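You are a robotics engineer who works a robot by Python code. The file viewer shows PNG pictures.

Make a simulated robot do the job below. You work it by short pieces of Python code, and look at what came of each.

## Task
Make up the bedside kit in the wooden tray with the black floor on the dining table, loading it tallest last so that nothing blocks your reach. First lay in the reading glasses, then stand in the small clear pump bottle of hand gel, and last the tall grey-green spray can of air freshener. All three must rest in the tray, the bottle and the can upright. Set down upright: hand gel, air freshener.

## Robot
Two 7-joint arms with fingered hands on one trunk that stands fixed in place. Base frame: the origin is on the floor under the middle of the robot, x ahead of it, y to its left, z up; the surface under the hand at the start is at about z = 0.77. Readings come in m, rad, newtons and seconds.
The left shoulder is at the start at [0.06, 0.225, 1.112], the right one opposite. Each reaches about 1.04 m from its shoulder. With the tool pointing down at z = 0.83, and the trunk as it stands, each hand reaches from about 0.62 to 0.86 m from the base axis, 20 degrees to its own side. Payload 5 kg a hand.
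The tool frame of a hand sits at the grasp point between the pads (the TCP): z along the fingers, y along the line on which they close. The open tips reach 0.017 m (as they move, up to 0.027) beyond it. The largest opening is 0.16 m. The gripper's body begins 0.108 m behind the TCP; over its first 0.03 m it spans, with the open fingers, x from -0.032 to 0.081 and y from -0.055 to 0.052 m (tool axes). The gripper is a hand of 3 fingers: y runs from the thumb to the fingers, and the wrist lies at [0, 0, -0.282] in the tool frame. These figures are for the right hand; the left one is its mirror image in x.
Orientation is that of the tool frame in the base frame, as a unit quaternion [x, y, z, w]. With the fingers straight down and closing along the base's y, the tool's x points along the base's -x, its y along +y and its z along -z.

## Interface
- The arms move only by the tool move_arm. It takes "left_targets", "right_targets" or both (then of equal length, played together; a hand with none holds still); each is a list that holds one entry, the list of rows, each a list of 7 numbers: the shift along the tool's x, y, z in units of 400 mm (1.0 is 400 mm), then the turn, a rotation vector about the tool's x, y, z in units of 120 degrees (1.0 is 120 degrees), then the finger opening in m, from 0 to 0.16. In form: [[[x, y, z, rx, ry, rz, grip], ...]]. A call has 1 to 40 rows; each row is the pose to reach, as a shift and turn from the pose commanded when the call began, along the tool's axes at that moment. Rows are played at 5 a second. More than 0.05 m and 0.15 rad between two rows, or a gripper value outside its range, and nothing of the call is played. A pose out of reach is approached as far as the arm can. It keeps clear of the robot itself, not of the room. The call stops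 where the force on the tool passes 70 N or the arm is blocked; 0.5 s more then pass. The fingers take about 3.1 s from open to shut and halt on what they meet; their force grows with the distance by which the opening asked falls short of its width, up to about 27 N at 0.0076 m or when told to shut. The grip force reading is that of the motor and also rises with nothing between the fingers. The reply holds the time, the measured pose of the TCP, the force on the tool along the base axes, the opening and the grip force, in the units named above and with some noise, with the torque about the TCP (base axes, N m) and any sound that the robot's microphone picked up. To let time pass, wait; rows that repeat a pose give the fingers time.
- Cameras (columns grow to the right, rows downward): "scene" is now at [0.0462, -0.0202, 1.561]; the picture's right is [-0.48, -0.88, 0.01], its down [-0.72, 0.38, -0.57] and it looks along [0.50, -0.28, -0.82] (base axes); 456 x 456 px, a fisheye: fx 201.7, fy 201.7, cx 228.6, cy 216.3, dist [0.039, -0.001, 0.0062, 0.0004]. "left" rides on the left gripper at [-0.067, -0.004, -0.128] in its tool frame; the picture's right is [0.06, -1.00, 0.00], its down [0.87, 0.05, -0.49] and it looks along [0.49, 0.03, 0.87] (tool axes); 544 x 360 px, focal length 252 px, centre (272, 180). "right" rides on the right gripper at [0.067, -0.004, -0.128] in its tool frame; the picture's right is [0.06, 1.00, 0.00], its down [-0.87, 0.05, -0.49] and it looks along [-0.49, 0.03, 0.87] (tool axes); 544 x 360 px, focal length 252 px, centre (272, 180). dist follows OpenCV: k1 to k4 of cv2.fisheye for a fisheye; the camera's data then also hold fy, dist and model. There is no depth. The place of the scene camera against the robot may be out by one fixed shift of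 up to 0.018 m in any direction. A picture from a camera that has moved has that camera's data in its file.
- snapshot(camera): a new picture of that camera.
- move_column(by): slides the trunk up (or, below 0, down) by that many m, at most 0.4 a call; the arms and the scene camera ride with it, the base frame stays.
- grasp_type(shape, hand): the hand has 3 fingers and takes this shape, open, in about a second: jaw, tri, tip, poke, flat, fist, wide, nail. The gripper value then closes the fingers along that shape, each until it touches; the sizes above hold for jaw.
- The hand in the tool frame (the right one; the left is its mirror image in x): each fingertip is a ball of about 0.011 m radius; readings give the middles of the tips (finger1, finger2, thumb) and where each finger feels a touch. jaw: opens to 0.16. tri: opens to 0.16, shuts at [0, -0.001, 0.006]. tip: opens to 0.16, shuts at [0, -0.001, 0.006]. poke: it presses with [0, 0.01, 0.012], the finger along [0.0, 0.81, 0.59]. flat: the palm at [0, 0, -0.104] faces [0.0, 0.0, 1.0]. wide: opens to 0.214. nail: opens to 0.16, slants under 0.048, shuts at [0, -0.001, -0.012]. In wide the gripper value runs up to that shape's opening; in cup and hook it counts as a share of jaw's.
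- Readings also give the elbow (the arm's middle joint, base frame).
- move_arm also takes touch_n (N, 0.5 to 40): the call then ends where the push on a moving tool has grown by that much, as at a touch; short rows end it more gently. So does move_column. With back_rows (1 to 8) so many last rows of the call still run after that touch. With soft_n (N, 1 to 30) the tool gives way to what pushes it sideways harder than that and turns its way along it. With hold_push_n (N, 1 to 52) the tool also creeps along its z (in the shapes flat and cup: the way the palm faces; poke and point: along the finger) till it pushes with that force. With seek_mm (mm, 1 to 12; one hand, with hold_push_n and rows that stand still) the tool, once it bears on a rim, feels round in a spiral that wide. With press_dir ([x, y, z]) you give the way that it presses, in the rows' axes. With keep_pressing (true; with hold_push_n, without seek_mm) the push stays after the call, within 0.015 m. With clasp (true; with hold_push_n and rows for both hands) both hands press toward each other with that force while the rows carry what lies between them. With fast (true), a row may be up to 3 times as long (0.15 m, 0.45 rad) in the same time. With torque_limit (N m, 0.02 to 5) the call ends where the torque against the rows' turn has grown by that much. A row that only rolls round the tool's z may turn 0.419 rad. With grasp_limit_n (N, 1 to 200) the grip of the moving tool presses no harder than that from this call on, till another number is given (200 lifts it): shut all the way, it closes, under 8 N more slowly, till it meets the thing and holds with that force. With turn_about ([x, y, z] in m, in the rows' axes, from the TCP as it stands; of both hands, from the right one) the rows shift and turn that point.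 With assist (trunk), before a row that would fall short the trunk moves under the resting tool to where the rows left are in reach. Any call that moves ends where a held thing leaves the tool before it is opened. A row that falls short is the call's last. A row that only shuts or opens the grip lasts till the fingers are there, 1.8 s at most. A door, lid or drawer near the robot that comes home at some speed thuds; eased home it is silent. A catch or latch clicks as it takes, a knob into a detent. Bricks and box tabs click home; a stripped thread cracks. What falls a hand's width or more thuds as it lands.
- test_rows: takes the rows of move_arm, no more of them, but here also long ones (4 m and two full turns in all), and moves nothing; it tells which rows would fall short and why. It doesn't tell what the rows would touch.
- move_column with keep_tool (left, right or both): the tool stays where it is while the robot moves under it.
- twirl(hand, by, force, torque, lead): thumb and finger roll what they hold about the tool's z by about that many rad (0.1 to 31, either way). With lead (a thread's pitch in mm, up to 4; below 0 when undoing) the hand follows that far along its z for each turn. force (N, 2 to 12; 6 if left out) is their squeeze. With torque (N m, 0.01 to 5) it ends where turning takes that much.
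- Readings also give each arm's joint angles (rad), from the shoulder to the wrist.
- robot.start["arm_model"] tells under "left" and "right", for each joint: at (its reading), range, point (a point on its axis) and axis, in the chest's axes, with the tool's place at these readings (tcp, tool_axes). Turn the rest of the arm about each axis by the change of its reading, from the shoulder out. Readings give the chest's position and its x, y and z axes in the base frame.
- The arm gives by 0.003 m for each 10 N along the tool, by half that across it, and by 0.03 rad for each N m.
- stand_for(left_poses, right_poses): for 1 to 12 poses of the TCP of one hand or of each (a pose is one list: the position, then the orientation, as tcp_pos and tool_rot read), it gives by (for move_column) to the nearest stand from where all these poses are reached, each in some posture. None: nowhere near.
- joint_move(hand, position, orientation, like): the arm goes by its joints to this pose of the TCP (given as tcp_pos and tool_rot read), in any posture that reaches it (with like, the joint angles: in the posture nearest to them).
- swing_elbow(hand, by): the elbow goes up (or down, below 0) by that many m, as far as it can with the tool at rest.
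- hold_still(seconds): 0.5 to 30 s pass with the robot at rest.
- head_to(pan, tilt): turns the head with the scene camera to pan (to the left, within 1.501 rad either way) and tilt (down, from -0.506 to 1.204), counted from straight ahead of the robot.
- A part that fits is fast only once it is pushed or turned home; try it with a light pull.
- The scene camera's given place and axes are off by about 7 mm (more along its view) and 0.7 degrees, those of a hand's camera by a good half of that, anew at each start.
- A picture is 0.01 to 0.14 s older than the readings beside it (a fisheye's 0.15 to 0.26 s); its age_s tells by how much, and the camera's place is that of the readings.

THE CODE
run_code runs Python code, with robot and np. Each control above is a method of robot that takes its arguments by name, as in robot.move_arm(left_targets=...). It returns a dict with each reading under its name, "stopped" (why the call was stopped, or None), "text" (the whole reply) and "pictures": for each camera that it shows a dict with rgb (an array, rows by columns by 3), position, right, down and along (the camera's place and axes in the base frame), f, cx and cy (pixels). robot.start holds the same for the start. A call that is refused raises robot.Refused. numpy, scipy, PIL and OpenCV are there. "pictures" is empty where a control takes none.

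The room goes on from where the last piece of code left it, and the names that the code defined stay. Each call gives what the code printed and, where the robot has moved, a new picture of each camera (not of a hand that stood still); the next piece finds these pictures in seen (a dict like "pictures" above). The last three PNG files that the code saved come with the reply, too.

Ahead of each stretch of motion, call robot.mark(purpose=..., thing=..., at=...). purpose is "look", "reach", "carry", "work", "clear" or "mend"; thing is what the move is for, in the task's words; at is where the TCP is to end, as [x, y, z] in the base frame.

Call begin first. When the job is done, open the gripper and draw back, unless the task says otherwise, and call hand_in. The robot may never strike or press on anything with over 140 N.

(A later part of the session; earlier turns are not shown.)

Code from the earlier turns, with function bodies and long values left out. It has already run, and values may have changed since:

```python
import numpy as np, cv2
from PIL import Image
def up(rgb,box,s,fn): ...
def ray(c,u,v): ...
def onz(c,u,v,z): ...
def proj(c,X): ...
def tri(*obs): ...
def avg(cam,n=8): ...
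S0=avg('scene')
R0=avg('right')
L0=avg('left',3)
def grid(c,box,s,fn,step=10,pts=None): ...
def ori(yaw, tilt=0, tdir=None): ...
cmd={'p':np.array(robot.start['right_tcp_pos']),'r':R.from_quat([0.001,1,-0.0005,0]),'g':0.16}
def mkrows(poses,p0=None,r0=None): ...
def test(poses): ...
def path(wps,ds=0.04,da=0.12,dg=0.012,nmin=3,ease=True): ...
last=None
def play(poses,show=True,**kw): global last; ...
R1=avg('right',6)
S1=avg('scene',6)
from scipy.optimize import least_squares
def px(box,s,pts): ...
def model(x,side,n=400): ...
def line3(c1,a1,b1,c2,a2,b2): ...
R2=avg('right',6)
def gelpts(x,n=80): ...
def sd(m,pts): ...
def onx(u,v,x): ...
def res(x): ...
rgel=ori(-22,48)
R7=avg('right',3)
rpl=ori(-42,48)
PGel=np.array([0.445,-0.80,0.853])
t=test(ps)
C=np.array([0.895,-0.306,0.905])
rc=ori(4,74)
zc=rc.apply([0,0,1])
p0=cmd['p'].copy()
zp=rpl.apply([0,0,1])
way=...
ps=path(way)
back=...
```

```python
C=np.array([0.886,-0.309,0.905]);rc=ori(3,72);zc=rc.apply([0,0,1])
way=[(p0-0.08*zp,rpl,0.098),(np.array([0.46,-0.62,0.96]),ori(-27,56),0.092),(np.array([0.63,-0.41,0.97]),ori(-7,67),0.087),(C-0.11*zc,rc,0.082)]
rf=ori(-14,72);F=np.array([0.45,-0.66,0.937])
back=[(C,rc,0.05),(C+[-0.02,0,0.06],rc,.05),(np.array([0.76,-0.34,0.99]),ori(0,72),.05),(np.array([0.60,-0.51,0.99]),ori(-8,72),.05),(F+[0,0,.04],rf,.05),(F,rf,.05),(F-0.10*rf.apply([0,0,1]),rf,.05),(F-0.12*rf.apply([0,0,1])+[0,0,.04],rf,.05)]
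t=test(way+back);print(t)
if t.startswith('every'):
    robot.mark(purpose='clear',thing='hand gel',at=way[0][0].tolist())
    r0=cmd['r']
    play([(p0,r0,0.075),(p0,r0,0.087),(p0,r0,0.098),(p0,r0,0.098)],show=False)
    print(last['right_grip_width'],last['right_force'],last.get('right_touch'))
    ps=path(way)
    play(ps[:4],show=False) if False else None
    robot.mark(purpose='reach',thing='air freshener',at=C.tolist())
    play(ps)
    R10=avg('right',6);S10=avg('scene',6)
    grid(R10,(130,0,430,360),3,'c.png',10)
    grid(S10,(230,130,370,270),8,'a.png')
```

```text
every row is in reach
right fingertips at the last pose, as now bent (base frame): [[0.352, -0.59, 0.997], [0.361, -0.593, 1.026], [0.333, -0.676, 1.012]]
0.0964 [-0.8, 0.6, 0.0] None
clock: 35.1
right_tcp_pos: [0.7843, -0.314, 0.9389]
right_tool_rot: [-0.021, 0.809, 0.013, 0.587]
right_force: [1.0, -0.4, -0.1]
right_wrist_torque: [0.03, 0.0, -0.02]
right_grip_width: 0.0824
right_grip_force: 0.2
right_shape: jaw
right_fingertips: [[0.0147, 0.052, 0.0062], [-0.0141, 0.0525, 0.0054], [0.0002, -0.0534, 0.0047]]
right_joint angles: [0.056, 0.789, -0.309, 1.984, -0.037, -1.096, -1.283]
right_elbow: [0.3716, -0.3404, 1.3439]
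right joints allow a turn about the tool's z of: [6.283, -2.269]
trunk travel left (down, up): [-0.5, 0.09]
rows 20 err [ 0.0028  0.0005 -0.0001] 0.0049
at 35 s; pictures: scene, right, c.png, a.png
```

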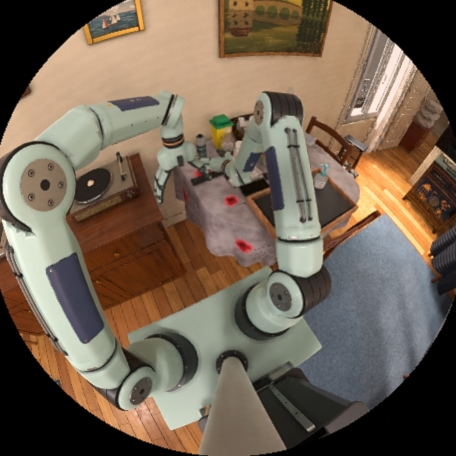

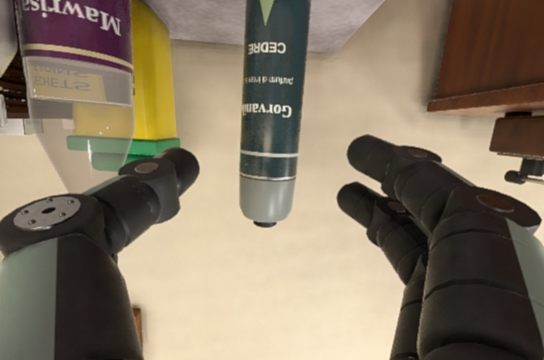

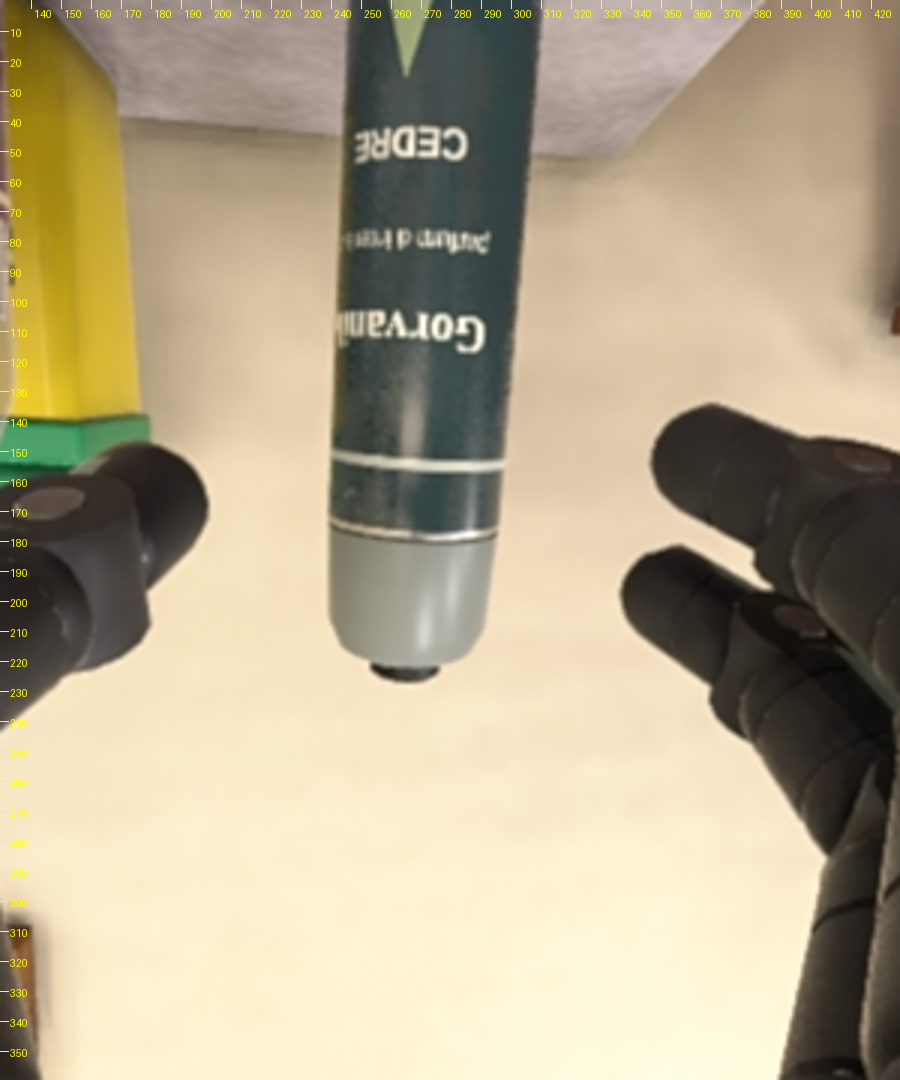

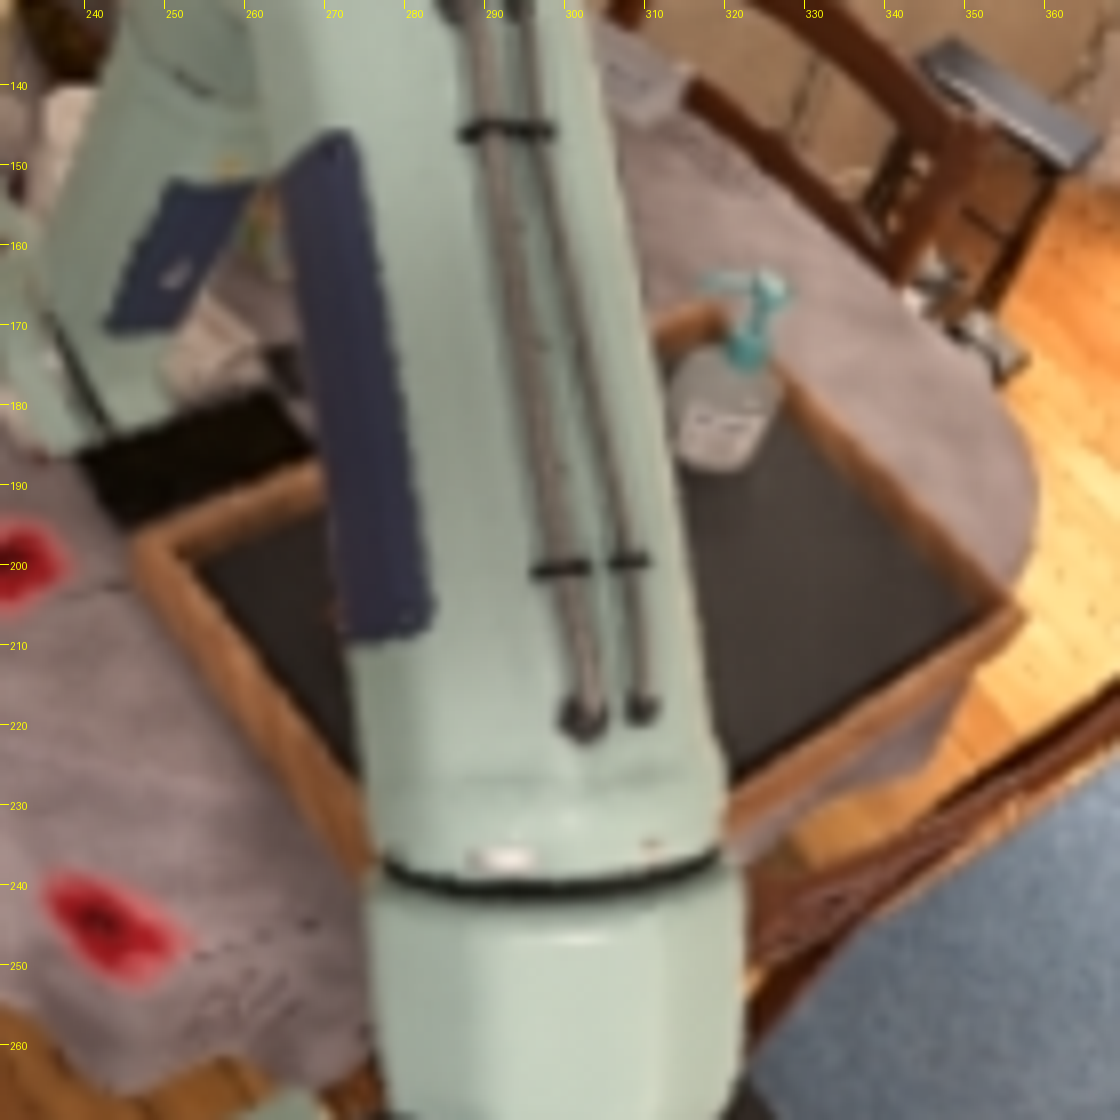

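```python
def canpts(x,z0=.775,z1=.95,n=120):
    t=np.linspace(0,2*np.pi,n);e=np.stack([x[0]+x[2]*np.cos(t),x[1]+x[2]*np.sin(t),0*t],1)
    return np.r_[e+[0,0,z0],e+[0,0,z1]]
c10=px((130,0),3,[(348,20),(342,200),(335,350),(331,480),(541,20),(527,200),(513,370),(503,490)])
c0=px((285,245),8,[(157,260),(175,430),(205,660),(312,270),(352,460),(395,670),(235,172)])
c1=np.array([[513,103],[516,93],[516,113],[525,84],[530,120]],float)
f=least_squares(lambda x:np.concatenate([sd(proj(c,canpts(x)),s) for c,s in [(R10,c10),(R0,c0)]]),[.886,-.309,.026],x_scale=.01);print(f.x,f.fun);cn=f.x
print(tri((R10,264.5,25),(R0,313,287)),tri((R10,267,154),(R0,322,324.3)))
for uv in [(267,154),(266,178),(265,220),(264.5,226)]:
    p,d=ray(R10,*uv);print(p+d*((cn[0]-cn[2]-p[0])/d[0]))
grid(S10,(250,170,420,330),6,'a.png')
grid(S1,(250,170,420,330),6,'b.png')
grid(L0,(300,80,544,360),4,'c.png')
```

```text
[ 0.8785 -0.3119  0.0269] [ 0.2043 -0.1036  0.3059 -0.0275 -0.1992  0.1364  0.1951  0.1974 -0.6169
 -0.1674 -0.2594 -0.198  -0.1966 -0.343  -0.2926]
(array([ 0.8632, -0.3219,  0.8342]), [0.0008, 0.0008]) (array([ 0.8564, -0.3155,  0.9354]), [0.0007, 0.0007])
[ 0.8517 -0.3151  0.9351]
[ 0.8517 -0.3147  0.9555]
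[ 0.8517 -0.3134  0.9931]
[ 0.8517 -0.3135  0.9987]
at 35 s; pictures: a.png, b.png, c.png
```

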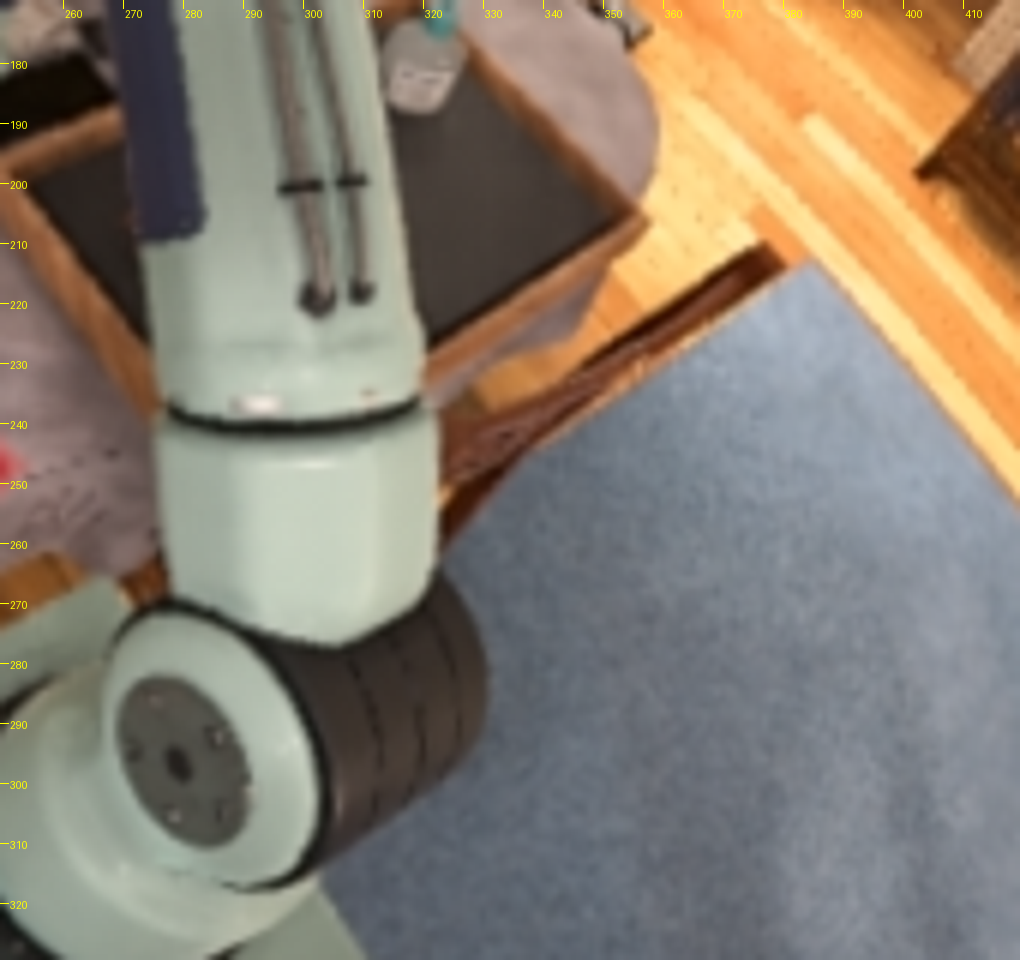

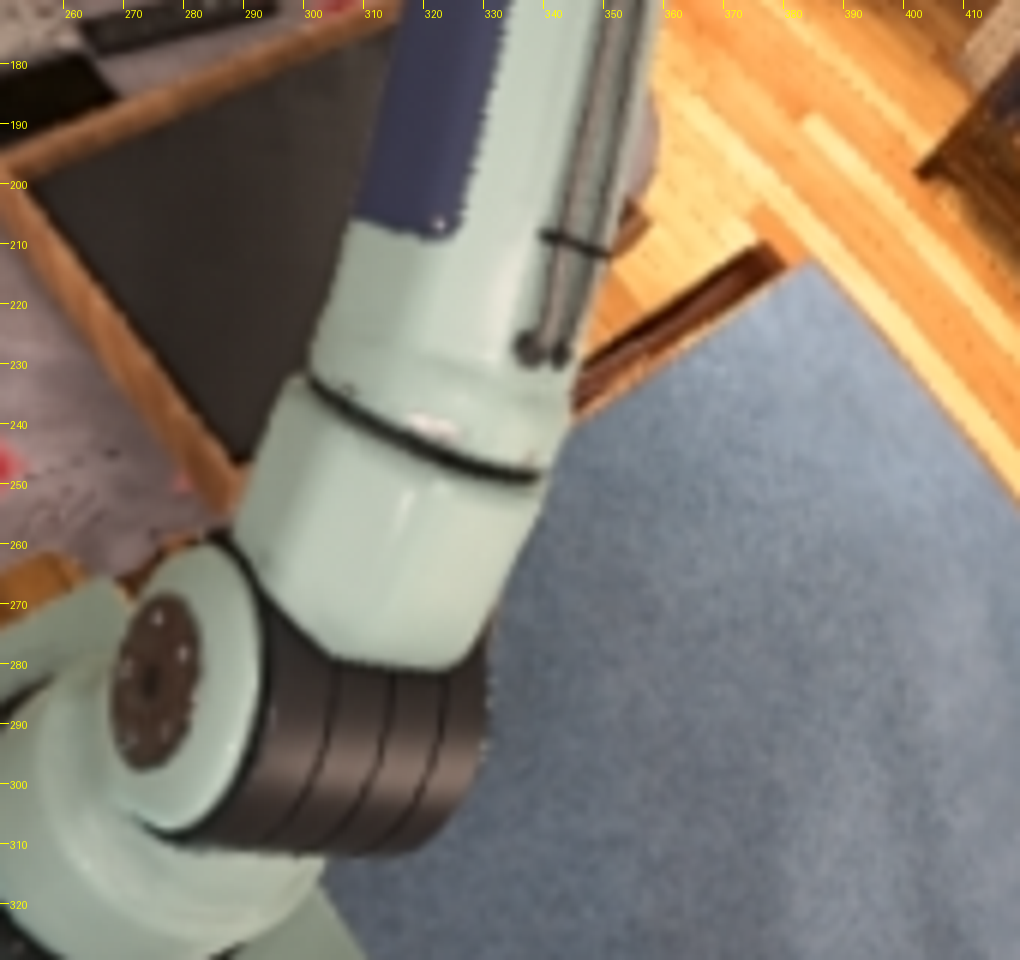

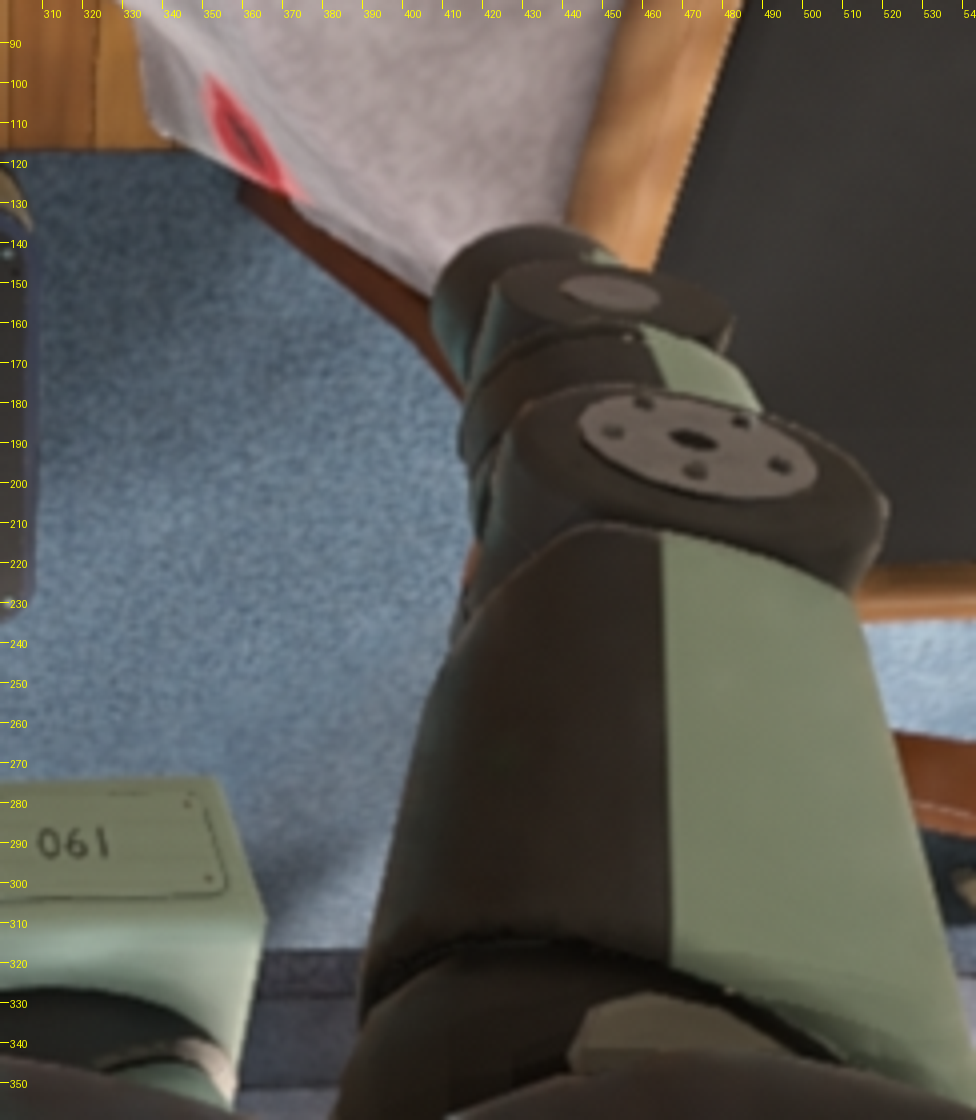

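```python
for z in (.8,.85,.9,.95,1.0):
    print(z,'L',onz(L0,525,280,z)[:2],onz(L0,543,284,z)[:2],onz(L0,543,265,z)[:2],'S',[onz(S10,u,v,z)[:2] for u,v in [(325,249),(345,236),(378,212)]])
print([onz(S10,u,v,.81)[:2] for u,v in [(321,233),(357,206)]], onz(L0,520,234,.81))
print('left now'); Ln=avg('left',2); grid(Ln,(0,0,544,360),2,'a.png',20)
```

```text
0.8 L [ 0.063  -0.6615] [ 0.0461 -0.7096] [ 0.1112 -0.6802] S [array([ 0.1523, -0.5776]), array([ 0.1471, -0.7215]), array([ 0.1393, -1.0472])]
0.85 L [ 0.1293 -0.5913] [ 0.1145 -0.6334] [ 0.1715 -0.6077] S [array([ 0.1453, -0.541 ]), array([ 0.1405, -0.6754]), array([ 0.1332, -0.9798])]
0.9 L [ 0.1956 -0.5211] [ 0.183  -0.5571] [ 0.2317 -0.5351] S [array([ 0.1384, -0.5044]), array([ 0.1339, -0.6294]), array([ 0.1271, -0.9124])]
0.95 L [ 0.2619 -0.4509] [ 0.2514 -0.4808] [ 0.2919 -0.4626] S [array([ 0.1314, -0.4678]), array([ 0.1272, -0.5833]), array([ 0.121 , -0.8449])]
1.0 L [ 0.3282 -0.3807] [ 0.3199 -0.4045] [ 0.3521 -0.39  ] S [array([ 0.1244, -0.4312]), array([ 0.1206, -0.5373]), array([ 0.1149, -0.7775])]
[array([ 0.223 , -0.6097]), array([ 0.2373, -0.9301])] [ 0.2166 -0.5791  0.81  ]
left now
at 35 s; pictures: a.png
```

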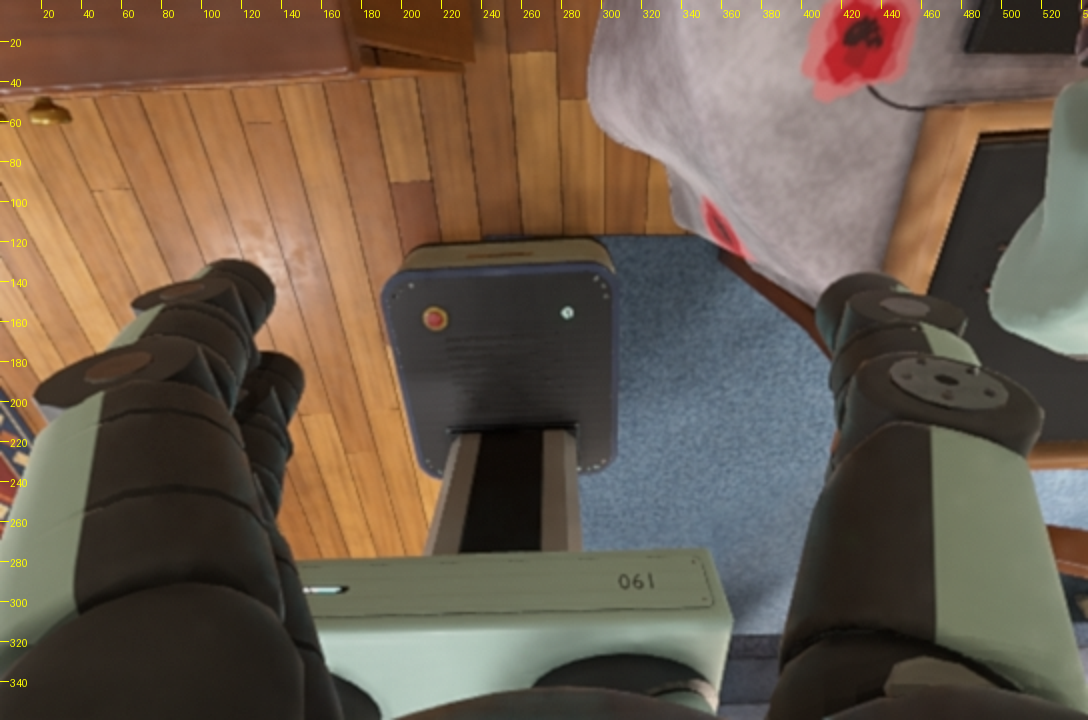

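```python
cmd['p']=np.array(last['right_tcp_pos'])
M=np.array([0.881,-0.3125,0.897]);C=M-0.006*zc
robot.mark(purpose='reach',thing='air freshener',at=C.tolist())
play(path([(C,rc,0.074)],ds=0.024))
R11=avg('right',3)
grid(R11,(130,0,430,360),3,'c.png',10,proj(R11,canpts(cn,.9,.935,30)))
```

```text
clock: 36.8
right_tcp_pos: [0.8743, -0.314, 0.8981]
right_tool_rot: [-0.021, 0.809, 0.013, 0.587]
right_force: [0.4, -0.4, 0.7]
right_wrist_torque: [0.01, 0.0, 0.02]
right_grip_width: 0.0753
right_grip_force: 0.0
right_shape: jaw
right_fingertips: [[0.0146, 0.048, 0.0053], [-0.0149, 0.0483, 0.006], [0.0004, -0.0502, 0.0049]]
right_joint angles: [0.068, 0.988, -0.298, 1.635, -0.093, -0.925, -1.255]
right_elbow: [0.4117, -0.325, 1.2776]
right joints allow a turn about the tool's z of: [6.283, -1.571]
trunk travel left (down, up): [-0.5, 0.09]
rows 7 err [-0.001  -0.0012 -0.0008] 0.0049
at 37 s; pictures: scene, right, c.png
```

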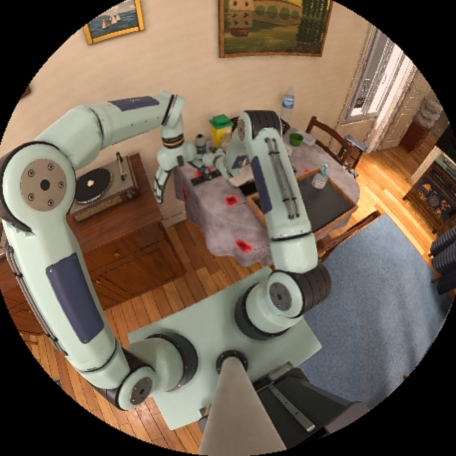

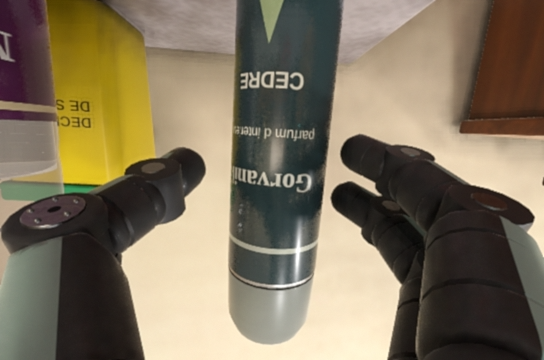

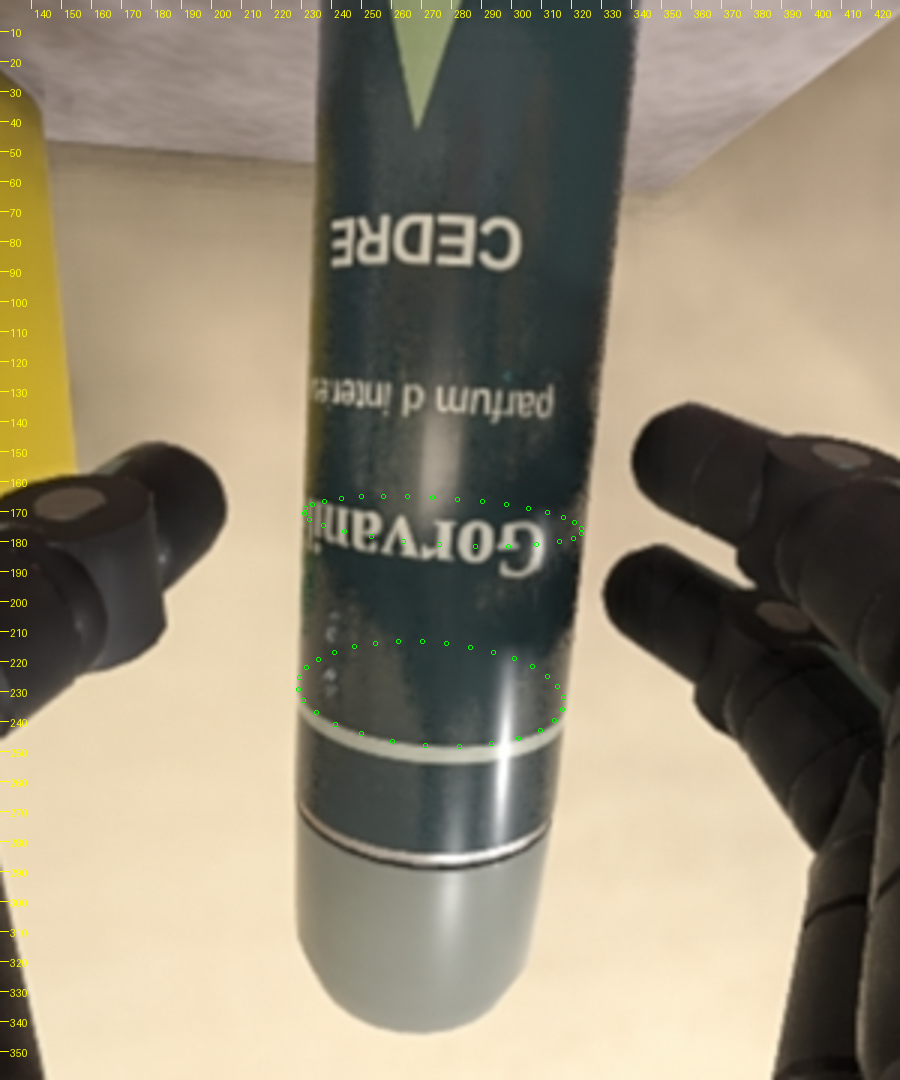

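```python
tp=cmd['p']+np.array([-0.0005,0.002,0])
play([(tp,rc,0.065),(tp,rc,0.035),(tp,rc,0.035)],grasp_limit_n=18)
R12=avg('right',3)
grid(R12,(130,0,430,360),3,'c.png',10,proj(R12,canpts(cn,.9,.935,30)))
```

```text
clock: 38.2
right_tcp_pos: [0.8745, -0.3115, 0.898]
right_tool_rot: [-0.02, 0.809, 0.012, 0.587]
right_force: [-0.4, -0.3, 0.5]
right_mean force: [0.06, 0.34, -0.06]
right_wrist_torque: [0.02, 0.01, 0.01]
right_grip_width: 0.0502
right_grip_force: 17.8
right_shape: jaw
right_fingertips: [[0.0143, 0.0348, 0.0057], [-0.0154, 0.0347, 0.0059], [0.0001, -0.0351, 0.0037]]
right_touch: [[0.0151, 0.027, 0.0075], [-0.0147, 0.027, 0.0049], [0.0004, -0.0261, 0.0054]]
right_joint angles: [0.065, 0.99, -0.3, 1.639, -0.084, -0.927, -1.258]
right_elbow: [0.4136, -0.3185, 1.2795]
right joints allow a turn about the tool's z of: [6.283, -1.571]
trunk travel left (down, up): [-0.5, 0.09]
rows 3 err [-0.0003 -0.0007 -0.0009] 0.0073
at 38 s; pictures: scene, right, c.png
```

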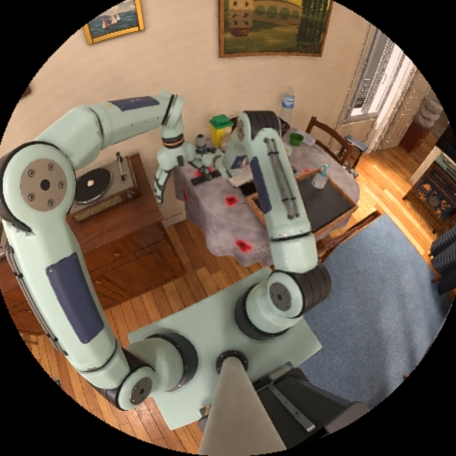

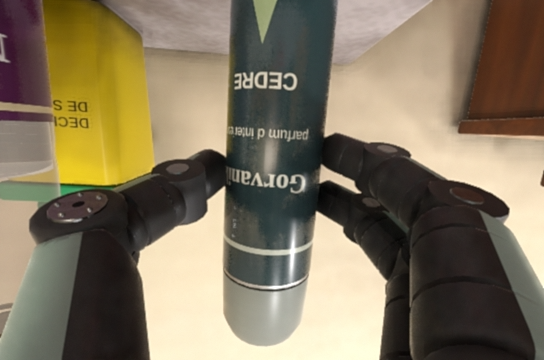

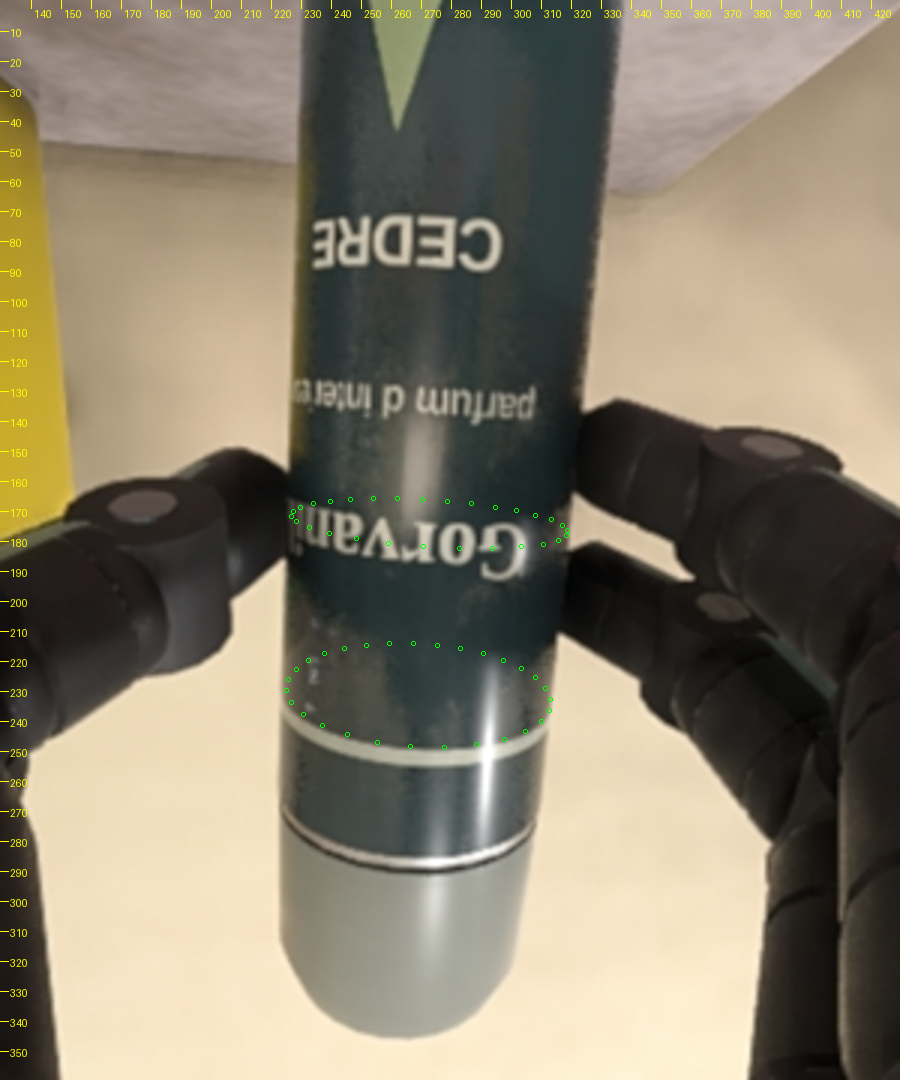

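```python
p0=cmd['p'].copy()
F=np.array([0.45,-0.665,0.927])
robot.mark(purpose='carry',thing='air freshener',at=F.tolist())
ps=path([(p0+[-0.008,0,0.045],rc,.035),(np.array([0.77,-0.335,0.982]),ori(1,72),.035),(np.array([0.61,-0.50,0.985]),ori(-7,72),.035),(np.array([0.48,-0.645,0.98]),ori(-13,72),.035),(F+[0,0,0.016],rf,.035)],ds=0.033)
t=test(ps);print(len(ps),t)
if t.startswith('every'):
    play(ps)
    R13=avg('right',3)
    Image.fromarray(np.concatenate([R12['rgb'][:,150:400],R13['rgb'][:,150:400]],1)).resize((1250,900),Image.BICUBIC).save('a.png')
```

```text
22 every row is in reach
right fingertips at the last pose, as now bent (base frame): [[0.458, -0.632, 0.926], [0.467, -0.634, 0.955], [0.443, -0.701, 0.941]]
clock: 43.1
right_tcp_pos: [0.4476, -0.6653, 0.9428]
right_tool_rot: [0.1, 0.802, -0.074, 0.584]
right_force: [-0.2, 0.4, -3.0]
right_wrist_torque: [-0.03, -0.03, -0.06]
right_grip_width: 0.0501
right_grip_force: 18.0
right_shape: jaw
right_fingertips: [[0.0143, 0.0348, 0.0057], [-0.0154, 0.0347, 0.0059], [0.0001, -0.0351, 0.0037]]
right_touch: [[0.0156, 0.0275, 0.007], [-0.015, 0.0266, 0.0052], [-0.0002, -0.0269, 0.0048]]
right_joint angles: [0.782, 0.546, -0.579, 2.183, -0.552, -1.58, -0.864]
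right_elbow: [0.2133, -0.5053, 1.3586]
right joints allow a turn about the tool's z of: [6.283, -3.665]
trunk travel left (down, up): [-0.5, 0.09]
rows 22 err [-0.0024 -0.0003 -0.0002] 0.006
at 43 s; pictures: scene, right, a.png
```

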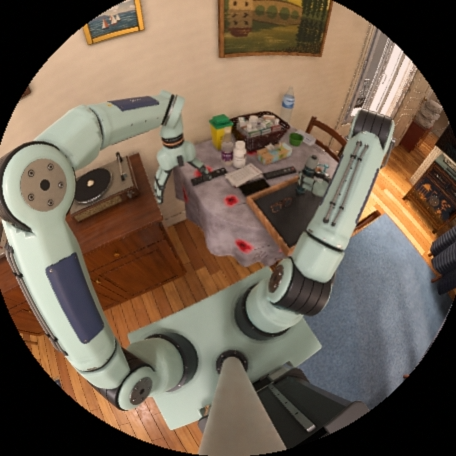

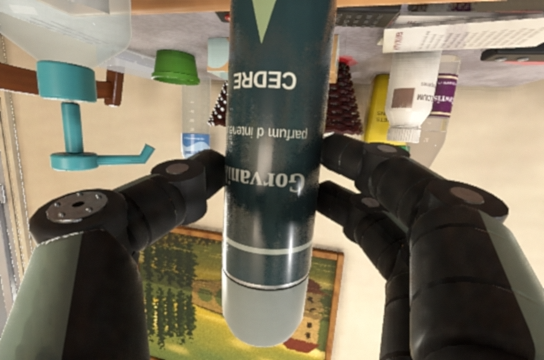

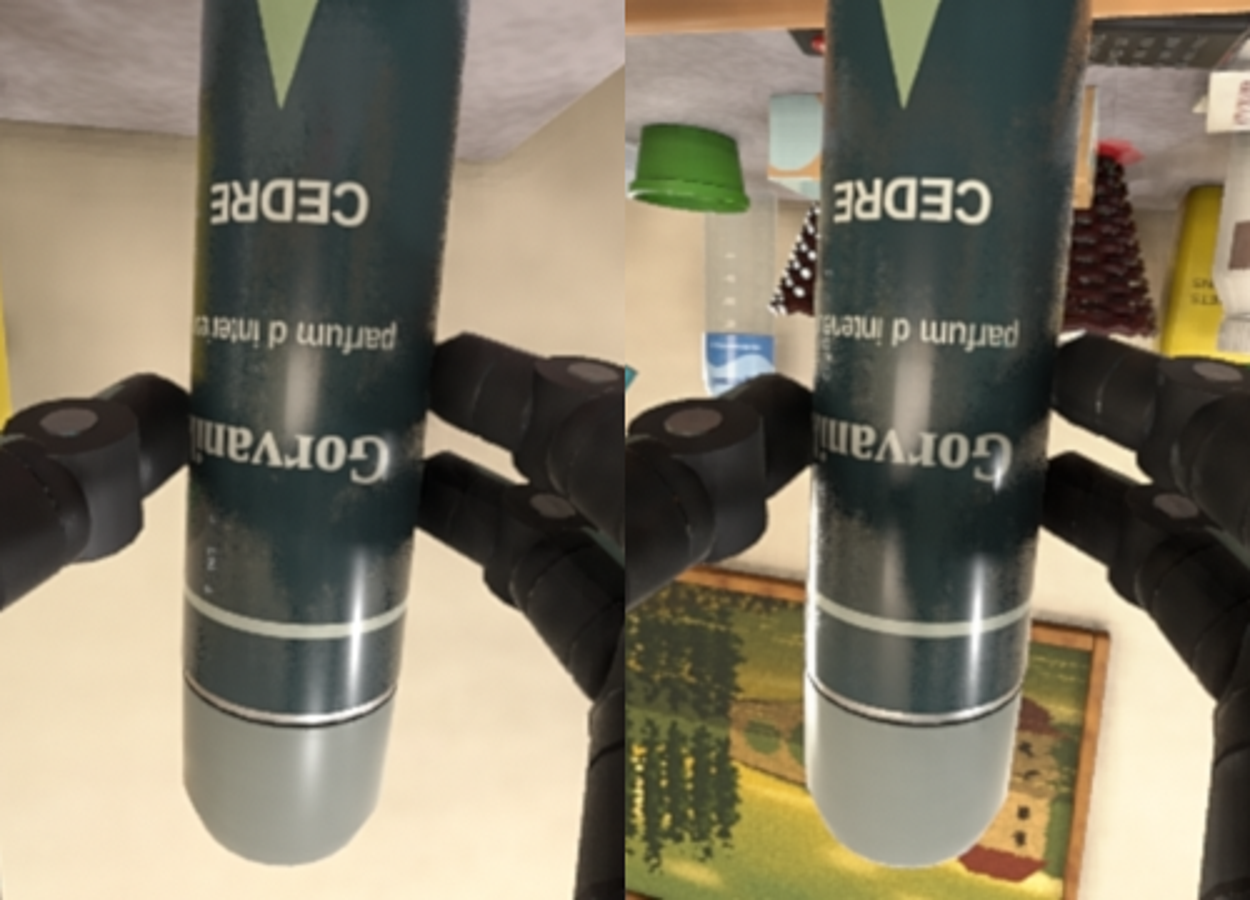

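```python
ps=[(np.array([0.45,-0.665,z]),rf,0.035) for z in np.arange(0.940,0.912,-0.003)]
r=play(ps,touch_n=3)
```

```text
clock: 44.9
right_tcp_pos: [0.4477, -0.6659, 0.9288]
right_tool_rot: [0.1, 0.802, -0.075, 0.584]
right_force: [1.3, 0.5, -1.9]
right_wrist_torque: [0.0, 0.02, -0.01]
right_grip_width: 0.0501
right_grip_force: 17.5
right_shape: jaw
right_fingertips: [[0.0143, 0.0348, 0.0057], [-0.0154, 0.0347, 0.0059], [0.0001, -0.0351, 0.0037]]
right_touch: [[0.0154, 0.027, 0.0067], [-0.0149, 0.0274, 0.005], [-0.0001, -0.0261, 0.0037]]
right_joint angles: [0.798, 0.578, -0.564, 2.173, -0.527, -1.597, -0.874]
right_elbow: [0.2178, -0.5142, 1.3465]
right joints allow a turn about the tool's z of: [6.283, -3.665]
trunk travel left (down, up): [-0.5, 0.09]
stopped in row 7 (right hand): the force on the tool changed by as much as was asked; the commanded pose now lies on the row's line, as far along as the tool got
rows 10 err [-0.0023 -0.0009  0.0158] 0.0077
at 45 s; pictures: scene, right
```

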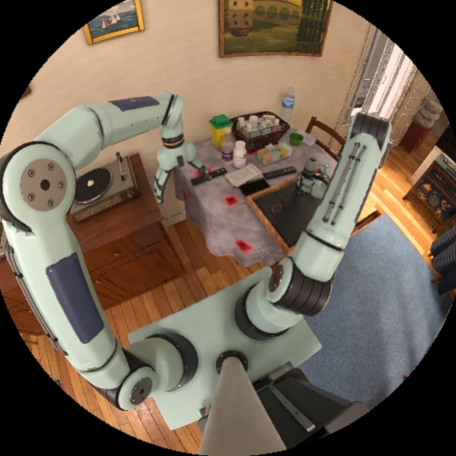

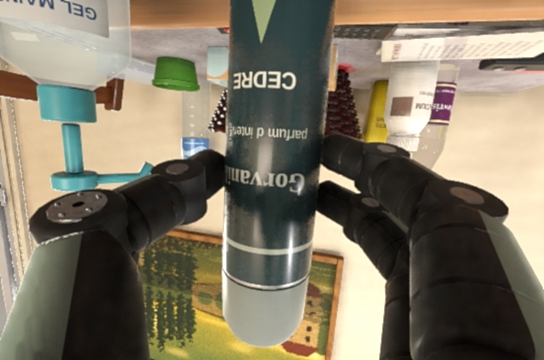

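```python
p0=cmd['p']+[0,0,-0.001];r0=cmd['r']
robot.mark(purpose='clear',thing='air freshener',at=(p0-0.11*rf.apply([0,0,1])+[0,0,0.03]).tolist())
play([(p0,r0,0.035),(p0,r0,0.05),(p0,r0,0.058),(p0,r0,0.068),(p0,r0,0.08),(p0,r0,0.085)])
```

```text
clock: 47.6
right_tcp_pos: [0.4493, -0.6664, 0.9268]
right_tool_rot: [0.1, 0.802, -0.074, 0.584]
right_force: [0.2, -0.8, 0.3]
right_mean force: [0.35, -0.16, 0.21]
right_wrist_torque: [0.02, 0.02, 0.03]
right_grip_width: 0.0837
right_grip_force: 0.0
right_shape: jaw
right_fingertips: [[0.0152, 0.0522, 0.006], [-0.0142, 0.053, 0.0058], [0.0, -0.0541, 0.0054]]
right_joint angles: [0.799, 0.583, -0.562, 2.173, -0.525, -1.6, -0.876]
right_elbow: [0.2183, -0.5123, 1.3456]
right joints allow a turn about the tool's z of: [6.283, -3.665]
trunk travel left (down, up): [-0.5, 0.09]
rows 6 err [ 0.0016 -0.0005 -0.001 ] 0.002
at 48 s; pictures: scene, right
```

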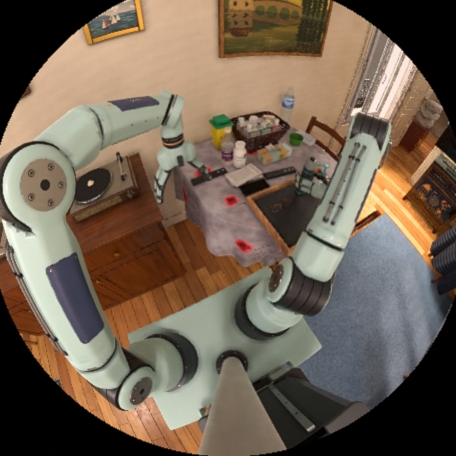

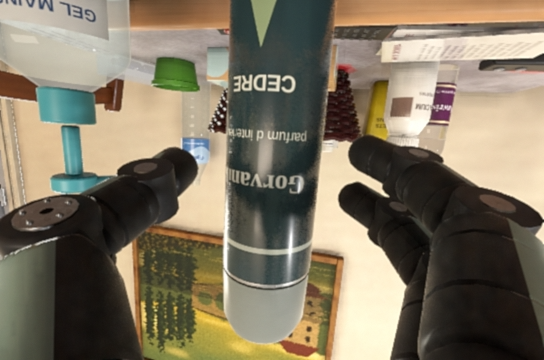

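```python
zf=rf.apply([0,0,1])
E=np.array([0.30,-0.63,1.03])
ps=path([(p0-0.08*zf,rf,0.09),(E,ori(-14,50),0.12)],ds=0.033)
t=test(ps);print(t)
if t.startswith('every'):
    robot.mark(purpose='clear',thing='air freshener',at=E.tolist())
    play(ps)
    R14=avg('right',4);S14=avg('scene',8)
    grid(S14,(180,100,370,270),6,'a.png')
    grid(S0,(180,100,370,270),6,'b.png')
```

```text
every row is in reach
right fingertips at the last pose, as now bent (base frame): [[0.308, -0.578, 1.015], [0.327, -0.583, 1.038], [0.291, -0.684, 1.027]]
clock: 49.7
right_tcp_pos: [0.3006, -0.6303, 1.0326]
right_tool_rot: [0.109, 0.901, -0.05, 0.417]
right_force: [0.5, 0.4, -0.2]
right_wrist_torque: [0.02, -0.01, -0.01]
right_grip_width: 0.114
right_grip_force: 0.0
right_shape: jaw
right_fingertips: [[0.0149, 0.0698, 0.0062], [-0.0152, 0.0703, 0.0061], [-0.0006, -0.073, 0.0053]]
right_joint angles: [0.579, -0.084, -0.852, 2.297, -1.592, -0.845, -0.562]
right_elbow: [0.0385, -0.3841, 1.4852]
right joints allow a turn about the tool's z of: [3.491, -2.443]
trunk travel left (down, up): [-0.5, 0.09]
rows 8 err [ 0.0006 -0.0003  0.0026] 0.0071
at 50 s; pictures: scene, right, a.png, b.png
```

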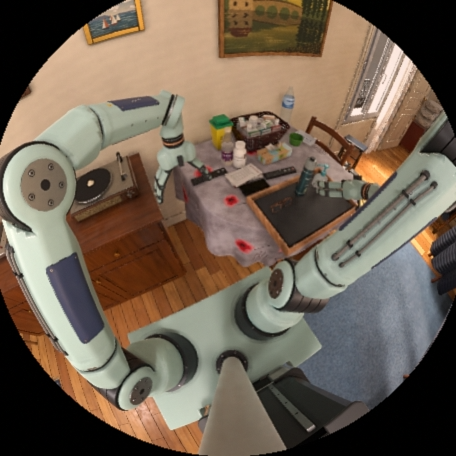

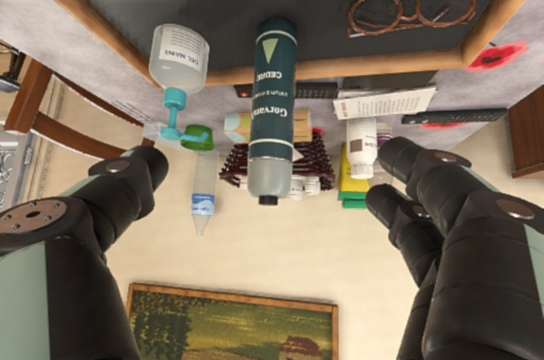

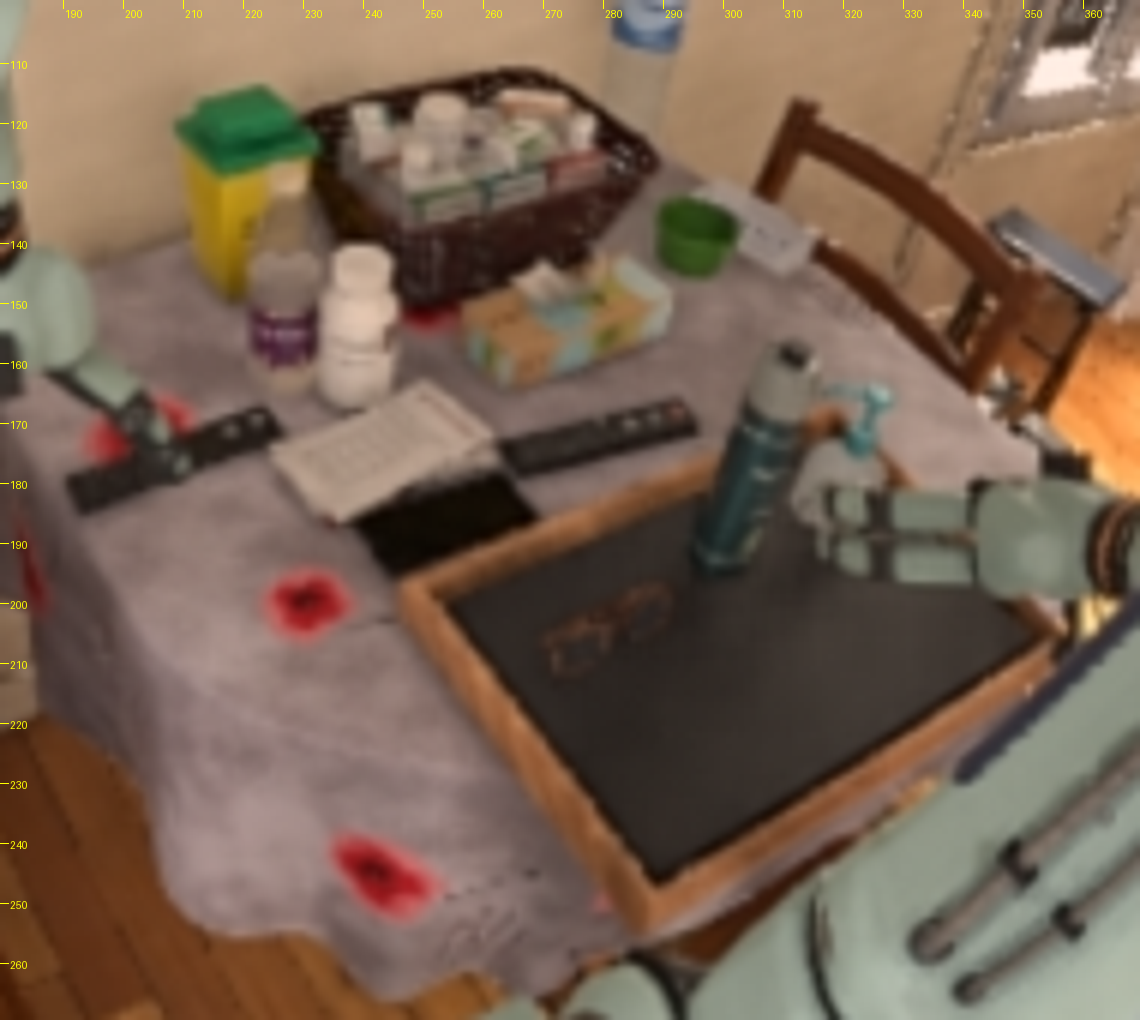

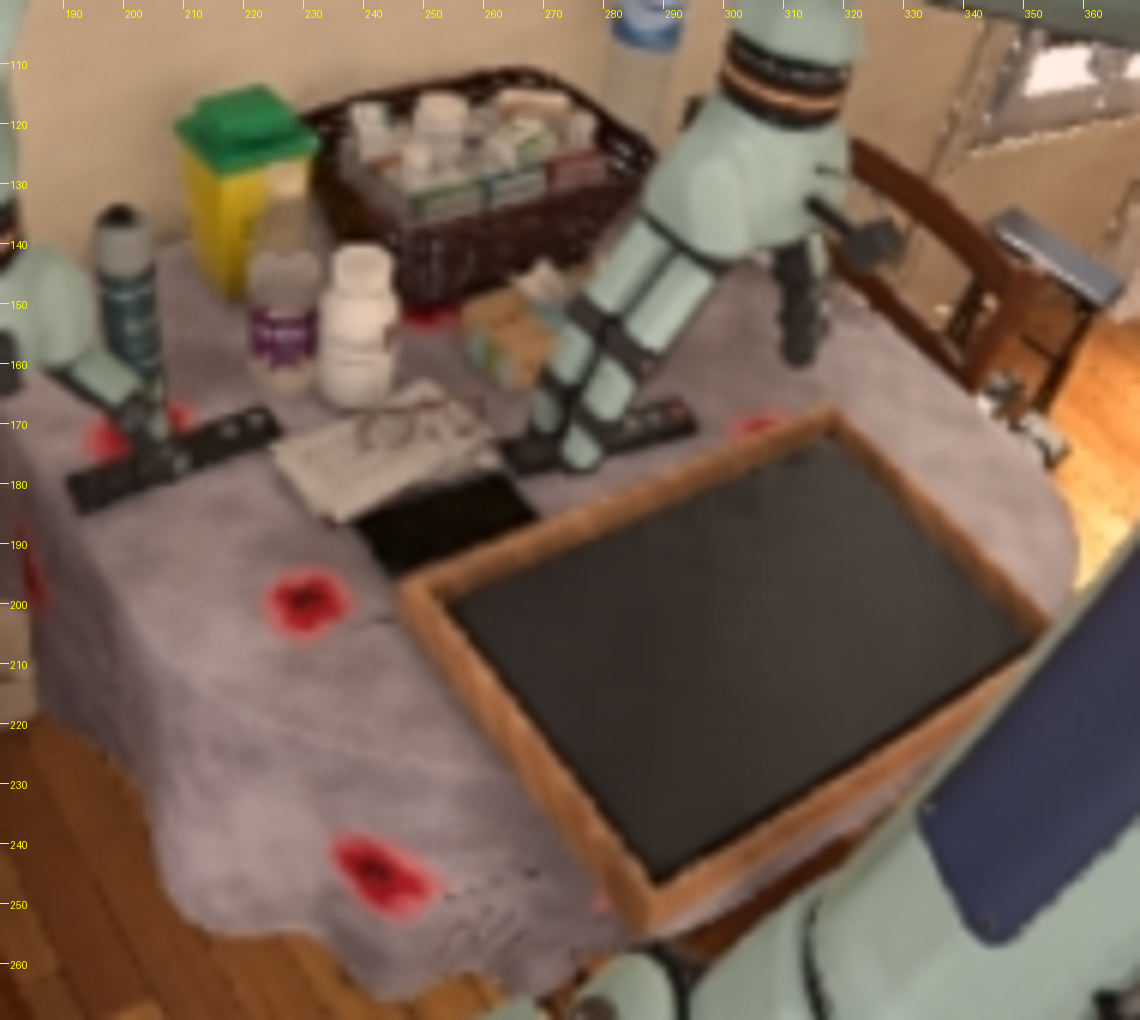

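Request:
hand_in()

```text
Handed in.
```

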